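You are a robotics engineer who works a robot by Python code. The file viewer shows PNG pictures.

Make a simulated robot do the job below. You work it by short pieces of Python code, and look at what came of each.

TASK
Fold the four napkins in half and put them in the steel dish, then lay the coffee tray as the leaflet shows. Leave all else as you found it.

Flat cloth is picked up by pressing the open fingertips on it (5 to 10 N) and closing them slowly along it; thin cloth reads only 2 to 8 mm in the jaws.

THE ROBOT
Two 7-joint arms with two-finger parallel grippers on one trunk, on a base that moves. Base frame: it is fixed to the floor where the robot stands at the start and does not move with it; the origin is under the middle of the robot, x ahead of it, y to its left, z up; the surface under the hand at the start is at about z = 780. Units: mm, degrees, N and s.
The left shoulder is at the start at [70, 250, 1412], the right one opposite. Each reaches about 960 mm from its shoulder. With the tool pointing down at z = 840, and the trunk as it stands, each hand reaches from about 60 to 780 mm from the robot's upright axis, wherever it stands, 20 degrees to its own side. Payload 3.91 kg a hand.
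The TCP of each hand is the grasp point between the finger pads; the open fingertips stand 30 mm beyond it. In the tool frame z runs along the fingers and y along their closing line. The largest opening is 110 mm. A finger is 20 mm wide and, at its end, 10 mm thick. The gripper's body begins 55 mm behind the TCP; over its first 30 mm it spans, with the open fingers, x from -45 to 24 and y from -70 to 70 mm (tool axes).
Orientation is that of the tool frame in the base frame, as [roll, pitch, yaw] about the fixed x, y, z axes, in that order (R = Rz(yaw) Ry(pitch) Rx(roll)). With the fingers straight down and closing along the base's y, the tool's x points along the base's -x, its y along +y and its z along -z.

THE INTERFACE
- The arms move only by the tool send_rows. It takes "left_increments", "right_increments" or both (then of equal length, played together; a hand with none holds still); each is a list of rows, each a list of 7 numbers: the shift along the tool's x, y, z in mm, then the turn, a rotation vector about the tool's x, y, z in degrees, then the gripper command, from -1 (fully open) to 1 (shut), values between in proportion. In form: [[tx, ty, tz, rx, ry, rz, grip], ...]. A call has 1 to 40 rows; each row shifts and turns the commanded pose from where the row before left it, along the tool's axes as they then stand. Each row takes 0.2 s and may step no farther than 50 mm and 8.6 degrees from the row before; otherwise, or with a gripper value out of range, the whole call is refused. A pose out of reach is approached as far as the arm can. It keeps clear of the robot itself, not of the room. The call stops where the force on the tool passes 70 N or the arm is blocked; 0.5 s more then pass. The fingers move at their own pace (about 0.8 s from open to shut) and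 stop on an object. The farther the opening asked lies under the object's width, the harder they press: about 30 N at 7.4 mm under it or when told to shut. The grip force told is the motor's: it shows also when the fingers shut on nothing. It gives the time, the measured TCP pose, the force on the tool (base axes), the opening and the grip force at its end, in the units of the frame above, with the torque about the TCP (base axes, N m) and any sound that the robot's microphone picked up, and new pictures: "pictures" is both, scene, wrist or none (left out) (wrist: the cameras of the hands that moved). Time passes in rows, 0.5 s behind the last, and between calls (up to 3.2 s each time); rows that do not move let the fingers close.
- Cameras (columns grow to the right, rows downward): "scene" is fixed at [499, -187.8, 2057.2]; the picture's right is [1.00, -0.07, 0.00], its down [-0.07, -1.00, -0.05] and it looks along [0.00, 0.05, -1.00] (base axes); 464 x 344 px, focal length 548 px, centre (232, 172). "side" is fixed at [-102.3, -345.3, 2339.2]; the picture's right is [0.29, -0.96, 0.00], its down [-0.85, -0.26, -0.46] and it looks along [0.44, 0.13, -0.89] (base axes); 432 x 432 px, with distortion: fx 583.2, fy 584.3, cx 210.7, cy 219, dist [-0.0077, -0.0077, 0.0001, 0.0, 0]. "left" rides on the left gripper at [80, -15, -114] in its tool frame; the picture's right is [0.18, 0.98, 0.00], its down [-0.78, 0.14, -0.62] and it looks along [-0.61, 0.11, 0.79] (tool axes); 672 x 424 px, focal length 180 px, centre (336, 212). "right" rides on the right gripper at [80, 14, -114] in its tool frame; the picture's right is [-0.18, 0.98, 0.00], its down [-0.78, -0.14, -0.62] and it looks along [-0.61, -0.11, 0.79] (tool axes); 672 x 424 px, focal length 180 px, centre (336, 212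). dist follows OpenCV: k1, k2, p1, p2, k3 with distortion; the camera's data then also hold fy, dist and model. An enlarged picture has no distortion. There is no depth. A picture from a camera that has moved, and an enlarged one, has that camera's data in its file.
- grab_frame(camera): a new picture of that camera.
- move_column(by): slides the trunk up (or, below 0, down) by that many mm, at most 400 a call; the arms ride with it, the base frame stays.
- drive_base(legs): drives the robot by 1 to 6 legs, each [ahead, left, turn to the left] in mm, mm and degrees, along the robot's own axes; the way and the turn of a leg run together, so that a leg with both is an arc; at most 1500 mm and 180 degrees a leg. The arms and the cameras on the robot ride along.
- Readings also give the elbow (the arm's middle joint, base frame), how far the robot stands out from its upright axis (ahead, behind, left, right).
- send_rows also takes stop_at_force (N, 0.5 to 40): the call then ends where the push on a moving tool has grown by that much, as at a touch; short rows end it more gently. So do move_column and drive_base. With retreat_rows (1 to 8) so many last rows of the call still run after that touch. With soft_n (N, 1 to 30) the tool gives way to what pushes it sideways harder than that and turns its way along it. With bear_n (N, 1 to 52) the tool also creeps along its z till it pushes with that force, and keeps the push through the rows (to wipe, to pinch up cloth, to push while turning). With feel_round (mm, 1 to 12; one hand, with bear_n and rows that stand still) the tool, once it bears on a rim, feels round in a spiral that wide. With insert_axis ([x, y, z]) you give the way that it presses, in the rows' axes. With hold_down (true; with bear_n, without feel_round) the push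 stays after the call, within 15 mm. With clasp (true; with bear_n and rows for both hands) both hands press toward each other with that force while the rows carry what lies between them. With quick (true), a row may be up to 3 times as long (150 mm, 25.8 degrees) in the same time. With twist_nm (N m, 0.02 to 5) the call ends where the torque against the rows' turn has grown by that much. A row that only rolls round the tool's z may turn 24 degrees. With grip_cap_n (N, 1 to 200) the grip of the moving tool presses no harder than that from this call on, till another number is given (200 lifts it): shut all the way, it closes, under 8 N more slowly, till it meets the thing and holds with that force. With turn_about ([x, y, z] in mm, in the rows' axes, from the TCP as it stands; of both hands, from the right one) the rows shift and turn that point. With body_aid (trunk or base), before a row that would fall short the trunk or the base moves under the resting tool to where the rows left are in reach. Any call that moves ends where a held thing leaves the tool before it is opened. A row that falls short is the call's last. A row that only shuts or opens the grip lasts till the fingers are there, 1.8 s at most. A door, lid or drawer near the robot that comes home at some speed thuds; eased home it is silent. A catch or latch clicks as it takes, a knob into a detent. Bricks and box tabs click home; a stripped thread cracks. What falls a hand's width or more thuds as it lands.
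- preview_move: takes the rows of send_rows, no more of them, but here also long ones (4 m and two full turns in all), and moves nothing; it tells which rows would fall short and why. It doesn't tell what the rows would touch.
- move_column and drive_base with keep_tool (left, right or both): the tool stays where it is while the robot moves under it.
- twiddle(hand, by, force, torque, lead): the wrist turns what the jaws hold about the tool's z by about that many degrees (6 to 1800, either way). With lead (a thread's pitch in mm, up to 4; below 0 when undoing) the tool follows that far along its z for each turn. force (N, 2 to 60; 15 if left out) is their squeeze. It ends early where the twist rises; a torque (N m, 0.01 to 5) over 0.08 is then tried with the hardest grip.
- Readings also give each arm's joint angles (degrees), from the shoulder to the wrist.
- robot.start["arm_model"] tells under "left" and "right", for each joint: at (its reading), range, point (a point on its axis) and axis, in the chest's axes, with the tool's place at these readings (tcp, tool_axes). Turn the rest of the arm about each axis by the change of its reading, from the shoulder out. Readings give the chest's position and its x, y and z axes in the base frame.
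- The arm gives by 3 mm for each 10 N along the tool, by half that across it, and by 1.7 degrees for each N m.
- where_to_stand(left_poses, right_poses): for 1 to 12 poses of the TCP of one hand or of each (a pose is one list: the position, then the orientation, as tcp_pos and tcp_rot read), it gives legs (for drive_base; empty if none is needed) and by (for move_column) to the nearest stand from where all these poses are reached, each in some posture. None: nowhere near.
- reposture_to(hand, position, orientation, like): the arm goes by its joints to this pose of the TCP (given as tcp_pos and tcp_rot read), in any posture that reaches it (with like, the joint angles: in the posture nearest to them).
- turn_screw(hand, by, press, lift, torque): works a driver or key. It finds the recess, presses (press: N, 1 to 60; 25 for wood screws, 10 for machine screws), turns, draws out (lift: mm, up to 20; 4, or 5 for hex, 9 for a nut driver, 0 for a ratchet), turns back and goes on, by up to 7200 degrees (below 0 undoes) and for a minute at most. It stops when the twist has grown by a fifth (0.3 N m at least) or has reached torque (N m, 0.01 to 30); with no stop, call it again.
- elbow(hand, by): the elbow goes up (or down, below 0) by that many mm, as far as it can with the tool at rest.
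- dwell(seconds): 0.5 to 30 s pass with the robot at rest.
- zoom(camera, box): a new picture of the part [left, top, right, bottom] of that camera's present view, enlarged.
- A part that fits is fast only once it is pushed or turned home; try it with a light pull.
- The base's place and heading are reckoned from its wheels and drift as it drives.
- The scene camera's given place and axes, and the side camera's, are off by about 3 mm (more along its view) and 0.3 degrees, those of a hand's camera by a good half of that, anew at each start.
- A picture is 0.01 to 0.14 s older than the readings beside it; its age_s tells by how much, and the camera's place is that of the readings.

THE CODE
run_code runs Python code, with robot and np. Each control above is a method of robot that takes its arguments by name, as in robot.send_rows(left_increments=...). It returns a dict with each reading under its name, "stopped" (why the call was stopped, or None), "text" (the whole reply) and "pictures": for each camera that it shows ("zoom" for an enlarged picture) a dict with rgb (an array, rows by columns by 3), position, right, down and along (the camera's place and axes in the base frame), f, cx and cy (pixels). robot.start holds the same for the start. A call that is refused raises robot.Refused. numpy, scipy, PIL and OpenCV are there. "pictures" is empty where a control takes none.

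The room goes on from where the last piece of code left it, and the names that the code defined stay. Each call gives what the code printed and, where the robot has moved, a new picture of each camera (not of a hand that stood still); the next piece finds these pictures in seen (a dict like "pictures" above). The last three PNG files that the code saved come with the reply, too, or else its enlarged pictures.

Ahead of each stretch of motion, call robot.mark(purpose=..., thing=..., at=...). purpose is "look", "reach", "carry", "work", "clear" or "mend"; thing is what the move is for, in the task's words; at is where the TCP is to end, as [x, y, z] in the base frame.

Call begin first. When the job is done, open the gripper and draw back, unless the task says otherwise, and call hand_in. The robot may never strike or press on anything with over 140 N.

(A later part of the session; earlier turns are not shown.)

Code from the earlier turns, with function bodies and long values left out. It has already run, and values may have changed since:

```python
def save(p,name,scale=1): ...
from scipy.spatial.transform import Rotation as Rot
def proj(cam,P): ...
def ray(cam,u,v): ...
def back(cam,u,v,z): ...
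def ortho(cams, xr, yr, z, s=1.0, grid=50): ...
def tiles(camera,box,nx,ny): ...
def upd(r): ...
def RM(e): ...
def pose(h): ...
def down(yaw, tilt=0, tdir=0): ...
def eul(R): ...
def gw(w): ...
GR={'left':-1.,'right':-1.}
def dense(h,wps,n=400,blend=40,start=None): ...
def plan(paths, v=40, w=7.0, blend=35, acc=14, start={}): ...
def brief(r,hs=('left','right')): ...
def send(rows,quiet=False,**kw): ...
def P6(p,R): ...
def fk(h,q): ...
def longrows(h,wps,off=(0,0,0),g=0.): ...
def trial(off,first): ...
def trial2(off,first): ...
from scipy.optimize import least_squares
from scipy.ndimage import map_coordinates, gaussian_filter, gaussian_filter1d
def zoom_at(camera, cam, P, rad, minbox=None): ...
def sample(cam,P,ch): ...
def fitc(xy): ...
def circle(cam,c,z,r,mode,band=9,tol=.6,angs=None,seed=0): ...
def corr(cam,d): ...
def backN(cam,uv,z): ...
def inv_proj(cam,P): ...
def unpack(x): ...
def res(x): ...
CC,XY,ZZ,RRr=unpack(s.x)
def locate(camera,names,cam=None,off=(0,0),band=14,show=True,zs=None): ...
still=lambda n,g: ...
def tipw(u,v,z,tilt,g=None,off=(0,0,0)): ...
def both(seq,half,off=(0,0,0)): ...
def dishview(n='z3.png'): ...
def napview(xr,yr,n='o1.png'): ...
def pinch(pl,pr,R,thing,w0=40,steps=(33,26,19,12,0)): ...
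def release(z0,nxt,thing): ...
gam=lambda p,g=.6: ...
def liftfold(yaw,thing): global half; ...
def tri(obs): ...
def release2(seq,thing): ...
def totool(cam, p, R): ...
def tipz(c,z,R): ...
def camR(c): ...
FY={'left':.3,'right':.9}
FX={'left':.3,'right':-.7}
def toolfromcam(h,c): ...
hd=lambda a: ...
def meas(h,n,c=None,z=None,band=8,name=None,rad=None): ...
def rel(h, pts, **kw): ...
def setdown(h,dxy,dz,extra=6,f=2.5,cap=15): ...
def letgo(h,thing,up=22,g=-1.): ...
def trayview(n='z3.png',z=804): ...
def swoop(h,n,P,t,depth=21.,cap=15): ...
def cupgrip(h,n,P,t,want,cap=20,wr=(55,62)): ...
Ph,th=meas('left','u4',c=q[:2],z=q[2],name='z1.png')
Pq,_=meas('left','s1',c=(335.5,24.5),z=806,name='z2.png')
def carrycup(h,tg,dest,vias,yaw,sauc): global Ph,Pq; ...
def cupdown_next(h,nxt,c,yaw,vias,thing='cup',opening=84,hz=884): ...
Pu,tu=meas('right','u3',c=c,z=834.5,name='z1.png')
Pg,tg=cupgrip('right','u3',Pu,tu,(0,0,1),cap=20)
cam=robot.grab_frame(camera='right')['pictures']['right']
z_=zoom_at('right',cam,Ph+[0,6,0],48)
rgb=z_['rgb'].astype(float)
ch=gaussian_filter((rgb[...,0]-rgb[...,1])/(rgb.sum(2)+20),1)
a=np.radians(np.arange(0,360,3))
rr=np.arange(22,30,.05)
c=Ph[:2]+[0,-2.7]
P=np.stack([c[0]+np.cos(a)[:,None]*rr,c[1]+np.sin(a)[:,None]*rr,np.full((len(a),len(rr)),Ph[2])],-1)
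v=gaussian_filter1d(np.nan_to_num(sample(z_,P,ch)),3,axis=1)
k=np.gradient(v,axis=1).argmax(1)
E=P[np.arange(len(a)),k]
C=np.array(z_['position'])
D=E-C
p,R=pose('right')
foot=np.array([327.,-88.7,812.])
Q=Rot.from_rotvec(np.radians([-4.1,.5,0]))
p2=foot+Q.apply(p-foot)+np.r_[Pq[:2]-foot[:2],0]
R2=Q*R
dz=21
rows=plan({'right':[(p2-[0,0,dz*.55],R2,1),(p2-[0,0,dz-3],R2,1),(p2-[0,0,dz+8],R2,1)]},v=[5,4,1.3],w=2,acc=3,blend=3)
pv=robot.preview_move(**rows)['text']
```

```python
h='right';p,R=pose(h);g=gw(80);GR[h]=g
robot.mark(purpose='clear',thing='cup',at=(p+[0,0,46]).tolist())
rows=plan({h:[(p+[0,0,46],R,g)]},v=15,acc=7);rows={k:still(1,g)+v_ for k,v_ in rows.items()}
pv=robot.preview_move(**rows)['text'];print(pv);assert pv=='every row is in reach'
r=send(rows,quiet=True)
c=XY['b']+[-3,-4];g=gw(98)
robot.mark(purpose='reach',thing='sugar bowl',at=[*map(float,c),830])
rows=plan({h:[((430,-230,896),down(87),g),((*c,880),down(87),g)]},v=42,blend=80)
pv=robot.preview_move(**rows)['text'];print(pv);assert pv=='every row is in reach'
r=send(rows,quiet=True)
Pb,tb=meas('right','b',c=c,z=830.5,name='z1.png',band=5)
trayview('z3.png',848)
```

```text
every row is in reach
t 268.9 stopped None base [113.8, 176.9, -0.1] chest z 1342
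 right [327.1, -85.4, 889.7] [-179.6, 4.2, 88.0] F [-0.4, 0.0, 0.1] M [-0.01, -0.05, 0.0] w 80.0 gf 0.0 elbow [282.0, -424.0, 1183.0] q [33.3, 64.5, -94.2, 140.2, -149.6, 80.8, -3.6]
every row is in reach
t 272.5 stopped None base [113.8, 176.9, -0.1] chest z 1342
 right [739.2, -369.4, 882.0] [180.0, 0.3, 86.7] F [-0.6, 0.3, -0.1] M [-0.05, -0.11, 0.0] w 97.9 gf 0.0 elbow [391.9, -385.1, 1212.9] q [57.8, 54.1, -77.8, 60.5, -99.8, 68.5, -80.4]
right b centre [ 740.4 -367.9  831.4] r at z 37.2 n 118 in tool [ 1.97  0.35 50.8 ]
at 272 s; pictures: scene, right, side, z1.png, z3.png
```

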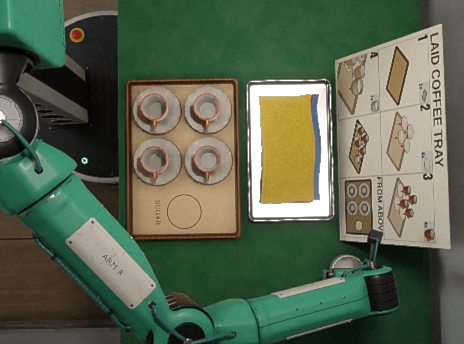

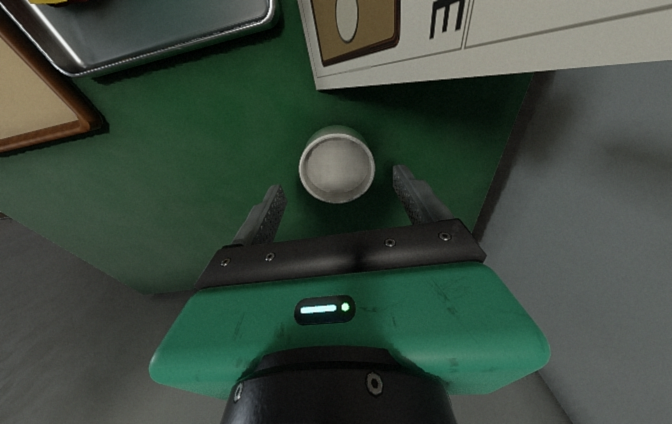

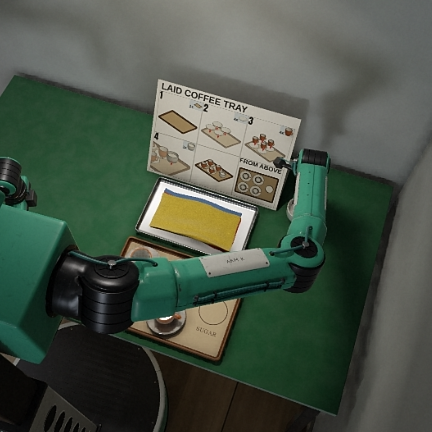

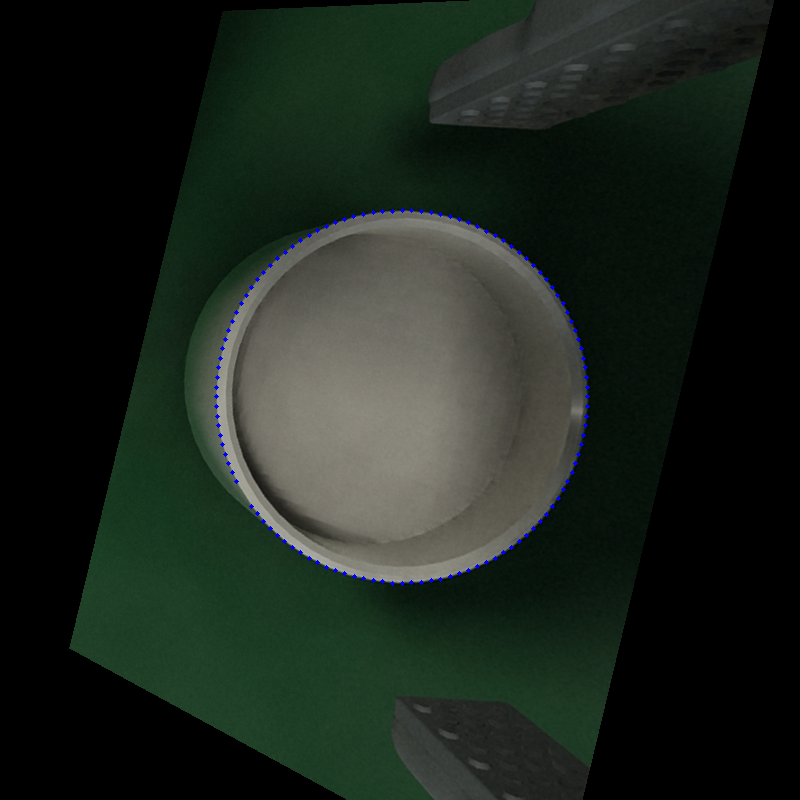

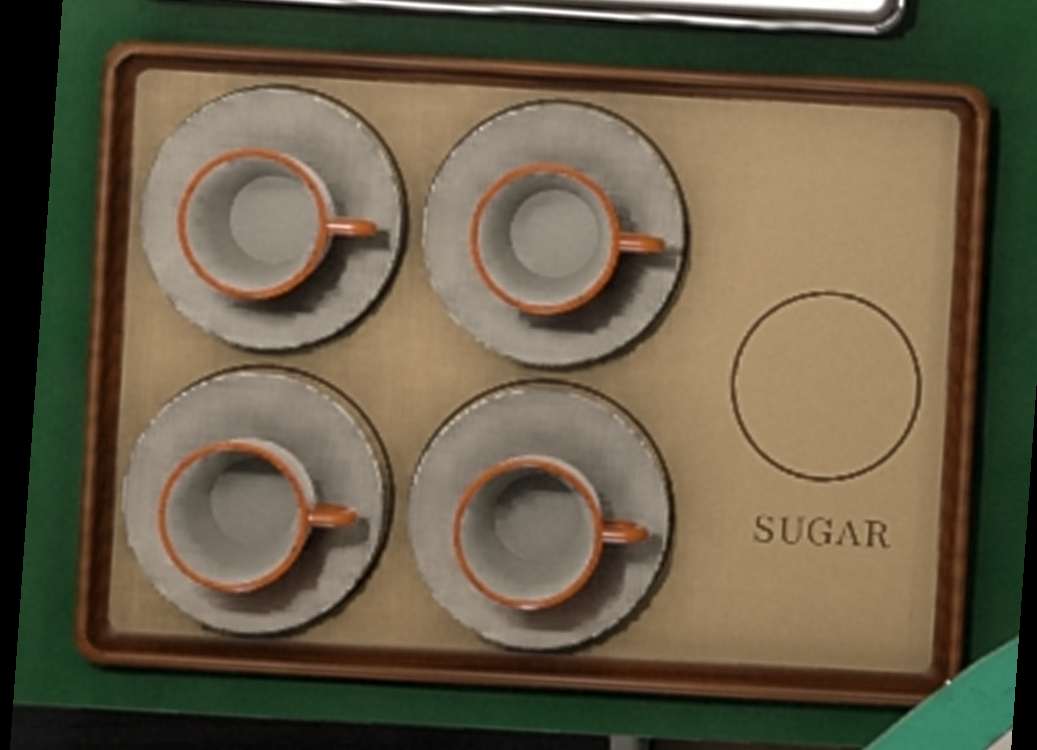

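```python
Pg,tg=cupgrip('right','b',Pb,tb,(0,0,7),cap=25,wr=(69,76))
h='right';p,R=pose(h);dest=XY['cs']+[-4.2,-3]
tgt=dest-R.apply(tg+[FX[h],FY[h],0])[:2]
robot.mark(purpose='carry',thing='sugar bowl',at=[*map(float,tgt),845])
rows=plan({h:[(p+[-3,0,48],R,1),((*tgt,885),R,1),((*tgt,866),R,1)]},v=[11,26,10],acc=3.5,blend=24)
pv=robot.preview_move(**rows)['text'];print(len(rows[h+'_increments']),pv);assert pv=='every row is in reach'
r=send(rows,quiet=True);assert not r['stopped']
cam=robot.grab_frame(camera=h)['pictures'][h];p,R=toolfromcam(h,cam);Ph=p+R.apply(tg+[FX[h],FY[h],0]);print('bowl by grip',Ph.round(1))
meas(h,'b',c=Ph[:2],z=Ph[2],name='z1.png',band=4)
Pq,_=meas(h,'cs',c=dest,z=786,name='z2.png',band=6)
Pq2,_=meas(h,'s1',c=(445.8,-96),z=802.8,band=5);Pq4,_=meas(h,'s1',c=(328,-89.3),z=802.8,band=5)
```

```text
t 274.7 stopped None base [113.8, 176.9, -0.1] chest z 1342
 right [739.8, -367.7, 838.9] [180.0, 0.3, 86.7] F [-0.3, 0.1, 0.0] M [-0.01, -0.04, 0.0] w 97.9 gf 0.2 elbow [401.9, -368.0, 1190.8] q [55.1, 50.5, -78.0, 54.5, -99.6, 64.8, -82.8]
t 276.0 stopped None base [113.8, 176.9, -0.1] chest z 1342
 right [739.9, -368.0, 839.2] [179.8, 0.3, 86.7] F [-0.8, -0.5, 1.3] M [-0.04, -0.09, -0.02] w 73.3 gf 24.3 elbow [401.9, -368.0, 1190.8] q [55.1, 50.5, -77.9, 54.6, -99.6, 64.6, -82.8]
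right b centre [ 740.8 -367.8  831.1] r at z 36.87 n 98 in tool [0.54 0.07 8.33]
26 every row is in reach
t 281.5 stopped None base [113.8, 176.9, -0.1] chest z 1342
 right [379.4, -209.6, 866.8] [179.8, 0.1, 86.6] F [-0.4, 0.0, -1.7] M [-0.02, -0.05, 0.0] w 73.3 gf 23.6 elbow [223.0, -464.1, 1276.9] q [33.7, 81.5, -88.7, 128.3, -136.7, 56.0, -24.7]
bowl by grip [ 380.7 -209.2  858.9]
right b centre [ 380.5 -209.4  858.5] r at z 36.88 n 91 in tool [ 0.4  -0.06  8.65]
right cs centre [ 381.2 -208.9  786.4] r at z 39.12 n 58 in tool [ 1.14  0.42 80.73]
right s1 centre [445.3 -95.5 802.2] r at z 53.81 n 48 in tool [118.2   57.55  64.58]
right s1 centre [332.9 -89.4 810.3] r at z 56.34 n 33 in tool [117.42 -54.99  56.34]
at 282 s; pictures: scene, right, side, z1.png, z2.png
```

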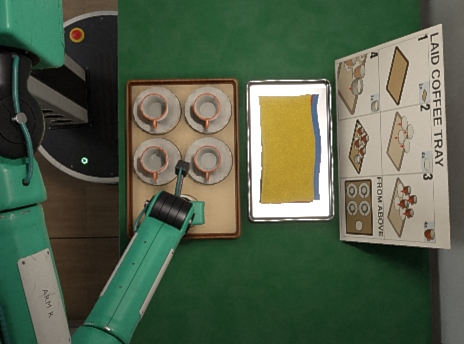

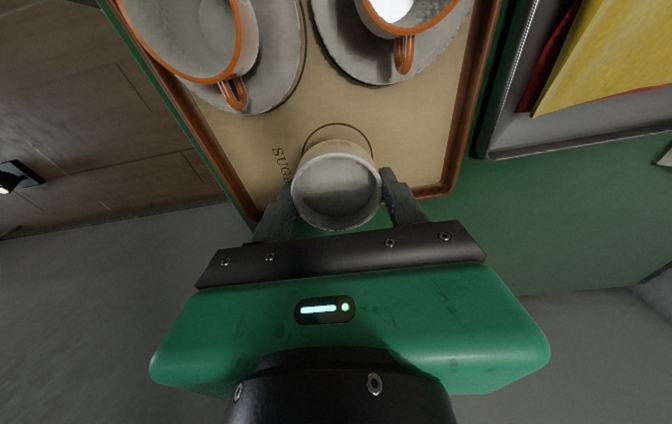

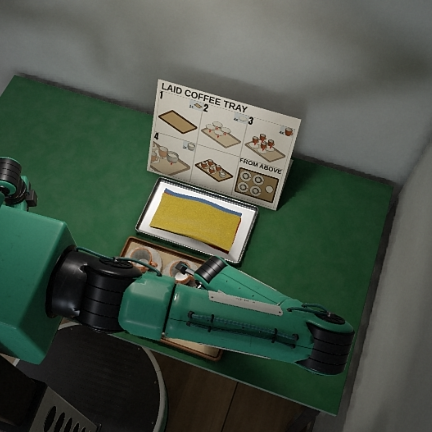

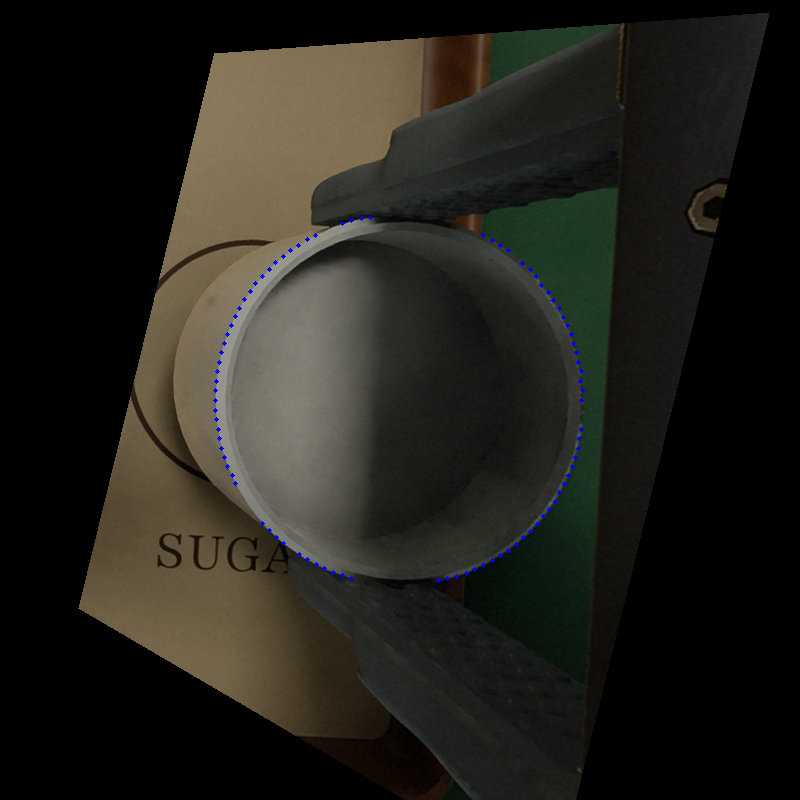

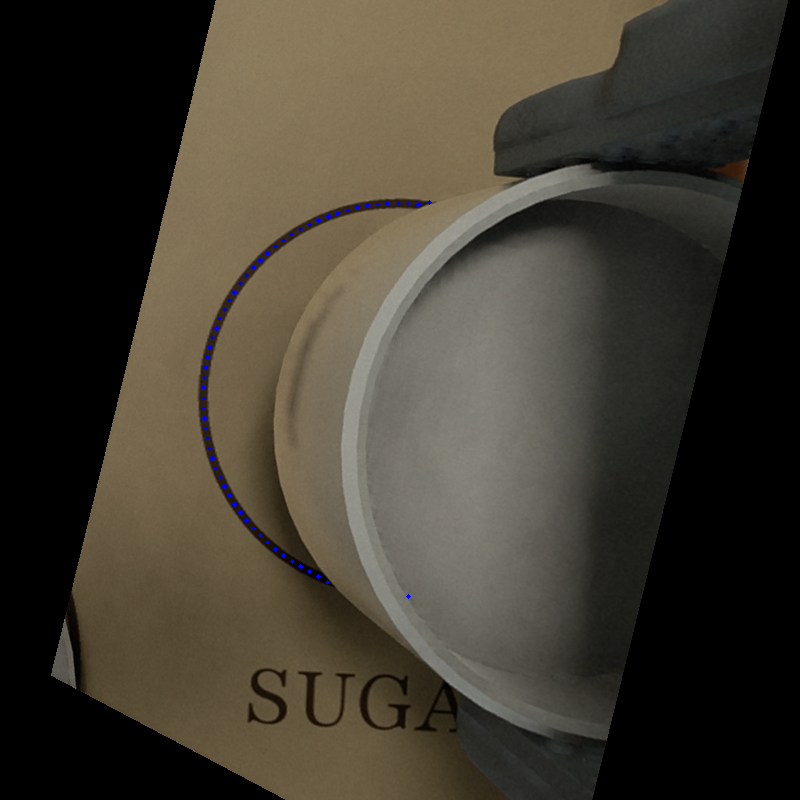

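```python
r=setdown('right',Pq[:2]-Ph[:2],Ph[2]-838.5,extra=8,f=3,cap=25)
assert r['stopped'] and abs(pose('right')[0][2]-846)<4
p,R=pose(h);g=gw(100);GR[h]=g
robot.mark(purpose='clear',thing='sugar bowl',at=[500,-370,960])
rows=plan({h:[(p+[0,0,62],R,g),((500,-370,960),R,-1)]},v=[15,38],acc=7,blend=22);rows={k:still(1,g)+v_ for k,v_ in rows.items()}
pv=robot.preview_move(**rows)['text'];print(pv);assert pv=='every row is in reach'
r=send(rows,quiet=True)
cam=robot.grab_frame(camera='scene')['pictures']['scene']
for n in('c1','c2','c3','c4'):
    z_=corr(zoom_at('scene',cam,(*XY[n],848),50),CC['scene'])
    cc,rr,pts=circle(z_,XY[n],848,30.2,'orange',band=6);print(n,'cup',(cc-XY[n]).round(1),round(rr,1),len(pts))
save(ortho(corr(robot.zoom(camera='scene',box=[115,60,360,250])['pictures']['zoom'],CC['scene']),(245,780),(-300,125),810,2.,0),'z1.png')
save(robot.zoom(camera='side',box=[85,160,285,370])['pictures']['zoom'],'z2.png',2)
save(gam(robot.zoom(camera='right',box=[100,0,520,200])['pictures']['zoom'],.8),'z3.png',1.6)
```

```text
t 284.1 stopped stopped in row 11 (right hand): the force on the tool changed by as much as was asked; the commanded pose now lies on the row's line, as far along as the tool got base [113.8, 176.9, -0.1] chest z 1342
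 right [379.6, -209.2, 844.8] [179.8, 0.2, 86.5] F [-0.4, -0.5, -0.2] M [-0.03, -0.06, -0.01] w 73.3 gf 23.8 elbow [232.2, -461.0, 1265.1] q [35.6, 79.2, -92.9, 125.5, -138.7, 54.2, -23.3]
every row is in reach
t 288.0 stopped None base [113.8, 176.9, -0.1] chest z 1342
 right [501.3, -369.6, 959.4] [-179.9, 0.0, 86.7] F [-0.4, 0.0, 0.3] M [-0.01, -0.06, 0.0] w 107.2 gf 0.0 elbow [193.3, -472.1, 1334.0] q [46.8, 90.4, -77.6, 109.7, -101.2, 61.0, -64.4]
c1 cup [-0.5 -0.7] 30.0 120
c2 cup [-0.5 -0.3] 30.1 119
c3 cup [-0.5  1.2] 30.0 113
c4 cup [-1.2  0.6] 30.0 112
at 288 s; pictures: scene, right, side, z1.png, z2.png, z3.png
```

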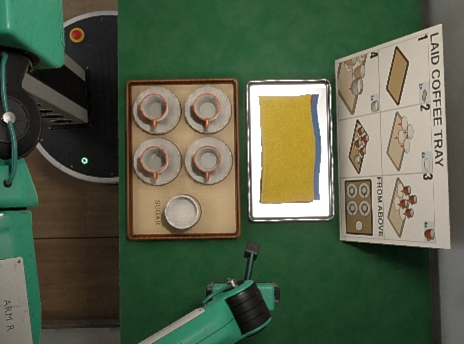

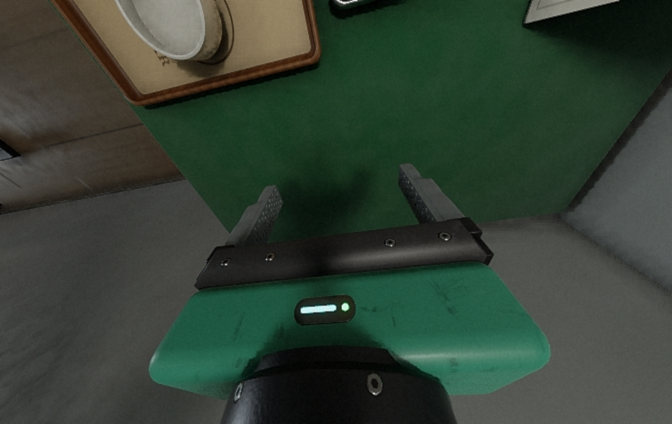

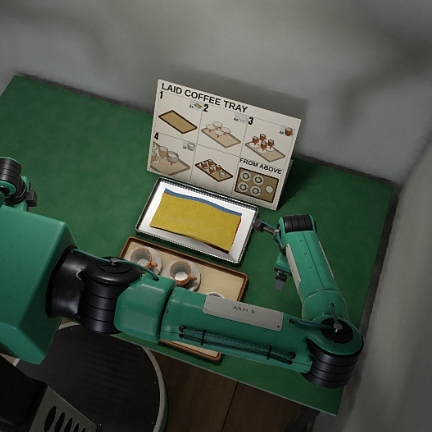

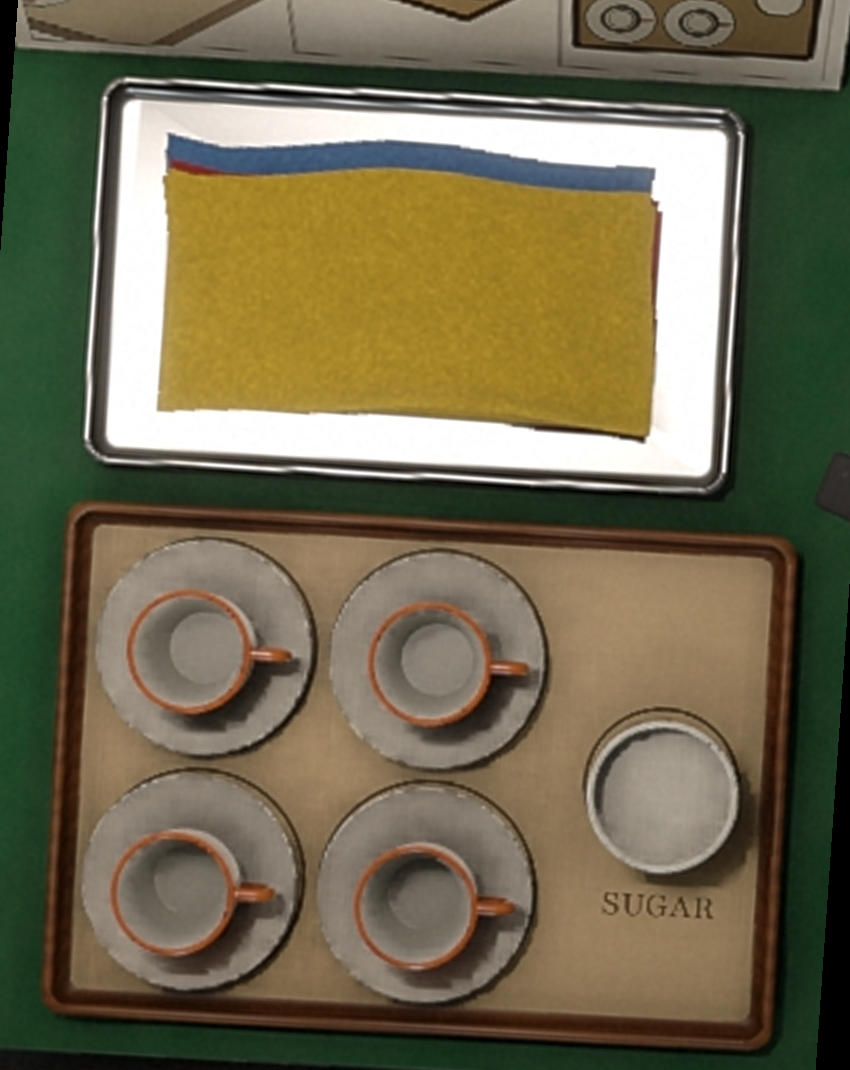

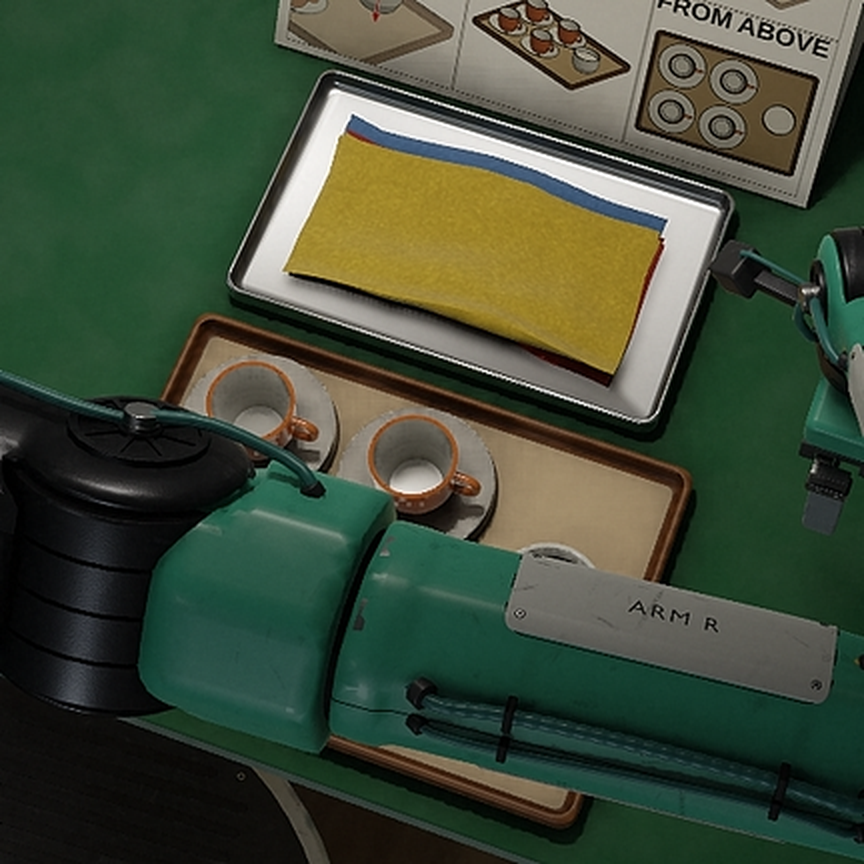

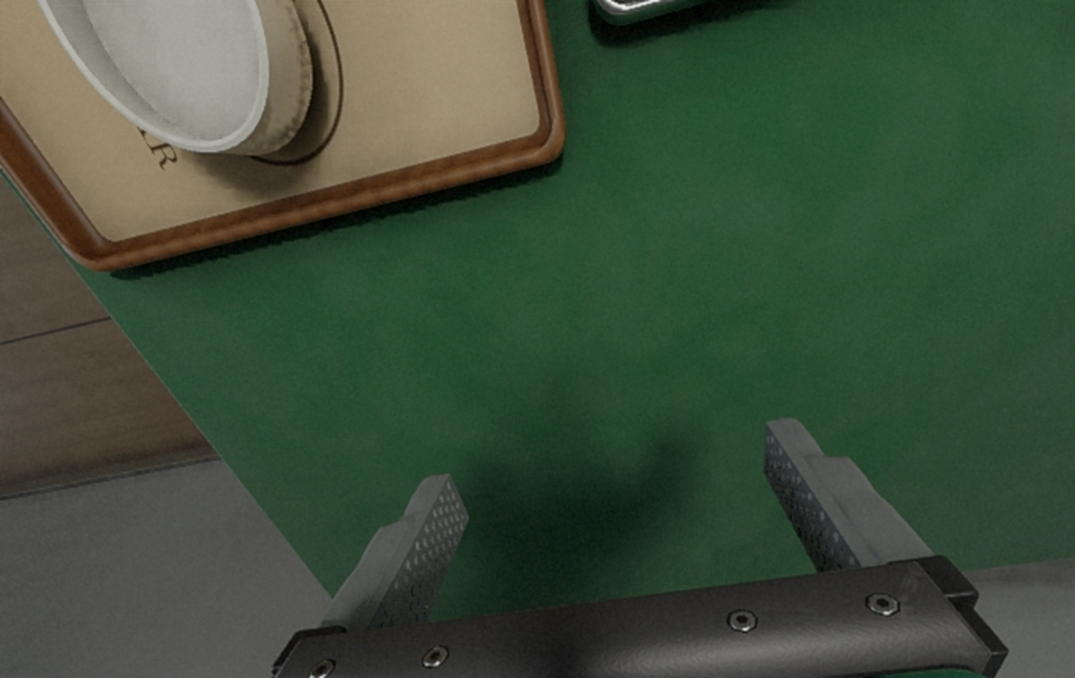

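```python
A=corr(robot.zoom(camera='scene',box=[245,85,335,215])['pictures']['zoom'],CC['scene']);Bz=corr(robot.zoom(camera='side',box=[140,175,255,260])['pictures']['zoom'],CC['side'])
def edge(cam,y,z):
    xs=np.arange(540,640,.1);P=np.c_[xs,np.full_like(xs,y),np.full_like(xs,z)]
    c=[sample(cam,P,gaussian_filter(cam['rgb'][...,i].astype(float),.6)) for i in range(3)]
    m=(c[1]>.7*c[0])&(c[2]<.5*c[1])&(c[0]>70);return xs[np.argmax(m)]
for y in(40,20,-10,-40,-70,-100,-130,-160,-190):
    d=[edge(A,y,z)-edge(Bz,y,z) for z in(790,830)];z=790+40*d[0]/(d[0]-d[1]);print(y,round(z,1),round(edge(A,y,z),1))
z_=corr(zoom_at('scene',cam,(*XY['cs'],840),55),CC['scene']);rgb=z_['rgb'].astype(float)
z2=dict(z_);z2['rgb']=np.clip(np.repeat((rgb[...,2:3]/(rgb[...,0:1]+30))*255,3,2),0,255)
cc,rr,pts=circle(z2,XY['cs'],840,37,'white',band=5);print('bowl',(cc-XY['cs']).round(1),round(rr,1))
save(Bz,'z1.png',2.4)
```

```text
40 830.0 540.0
20 803.3 576.5
-10 804.9 575.6
-40 805.9 574.6
-70 804.0 574.3
-100 804.9 571.8
-130 807.0 569.3
-160 810.4 566.5
-190 810.0 562.4
bowl [-0.7  0.5] 37.0
at 288 s; pictures: z1.png
```

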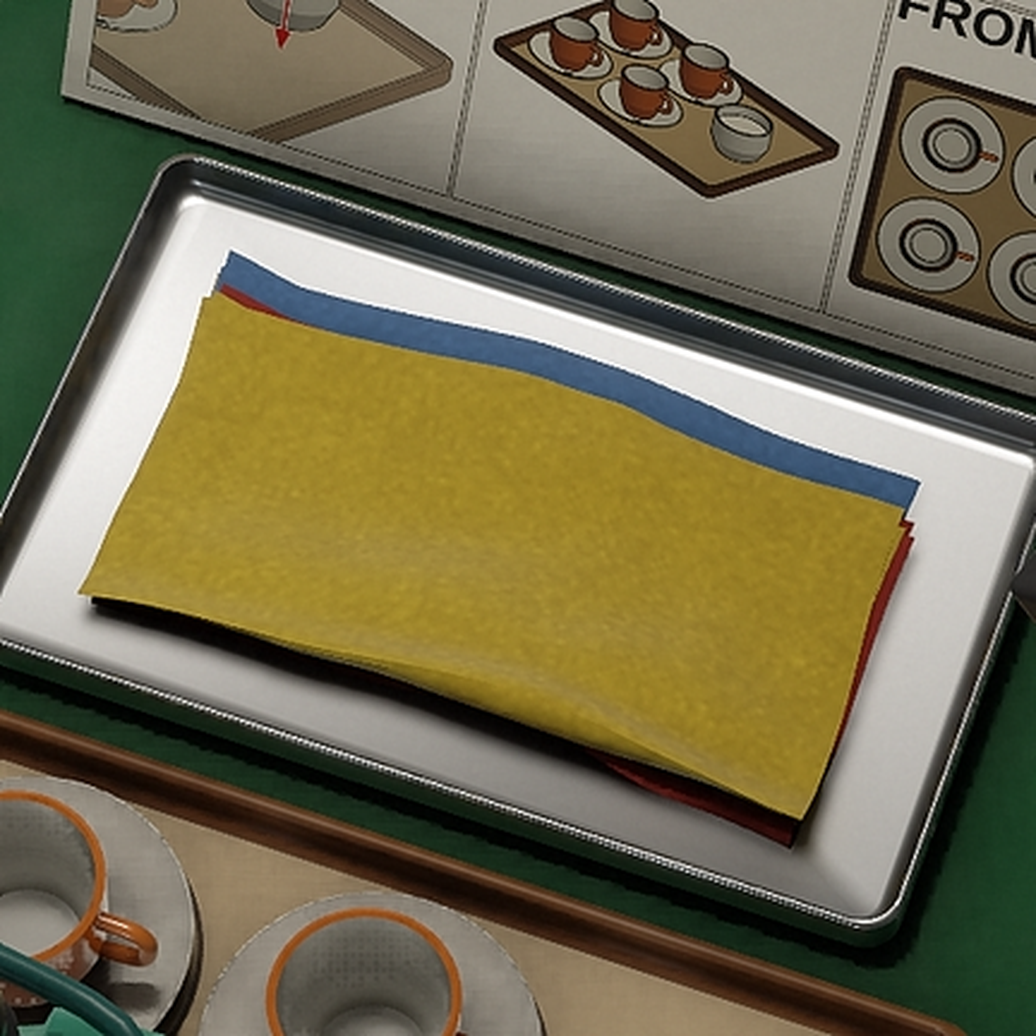

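Request:
hand_in()

```text
Handed in.
```

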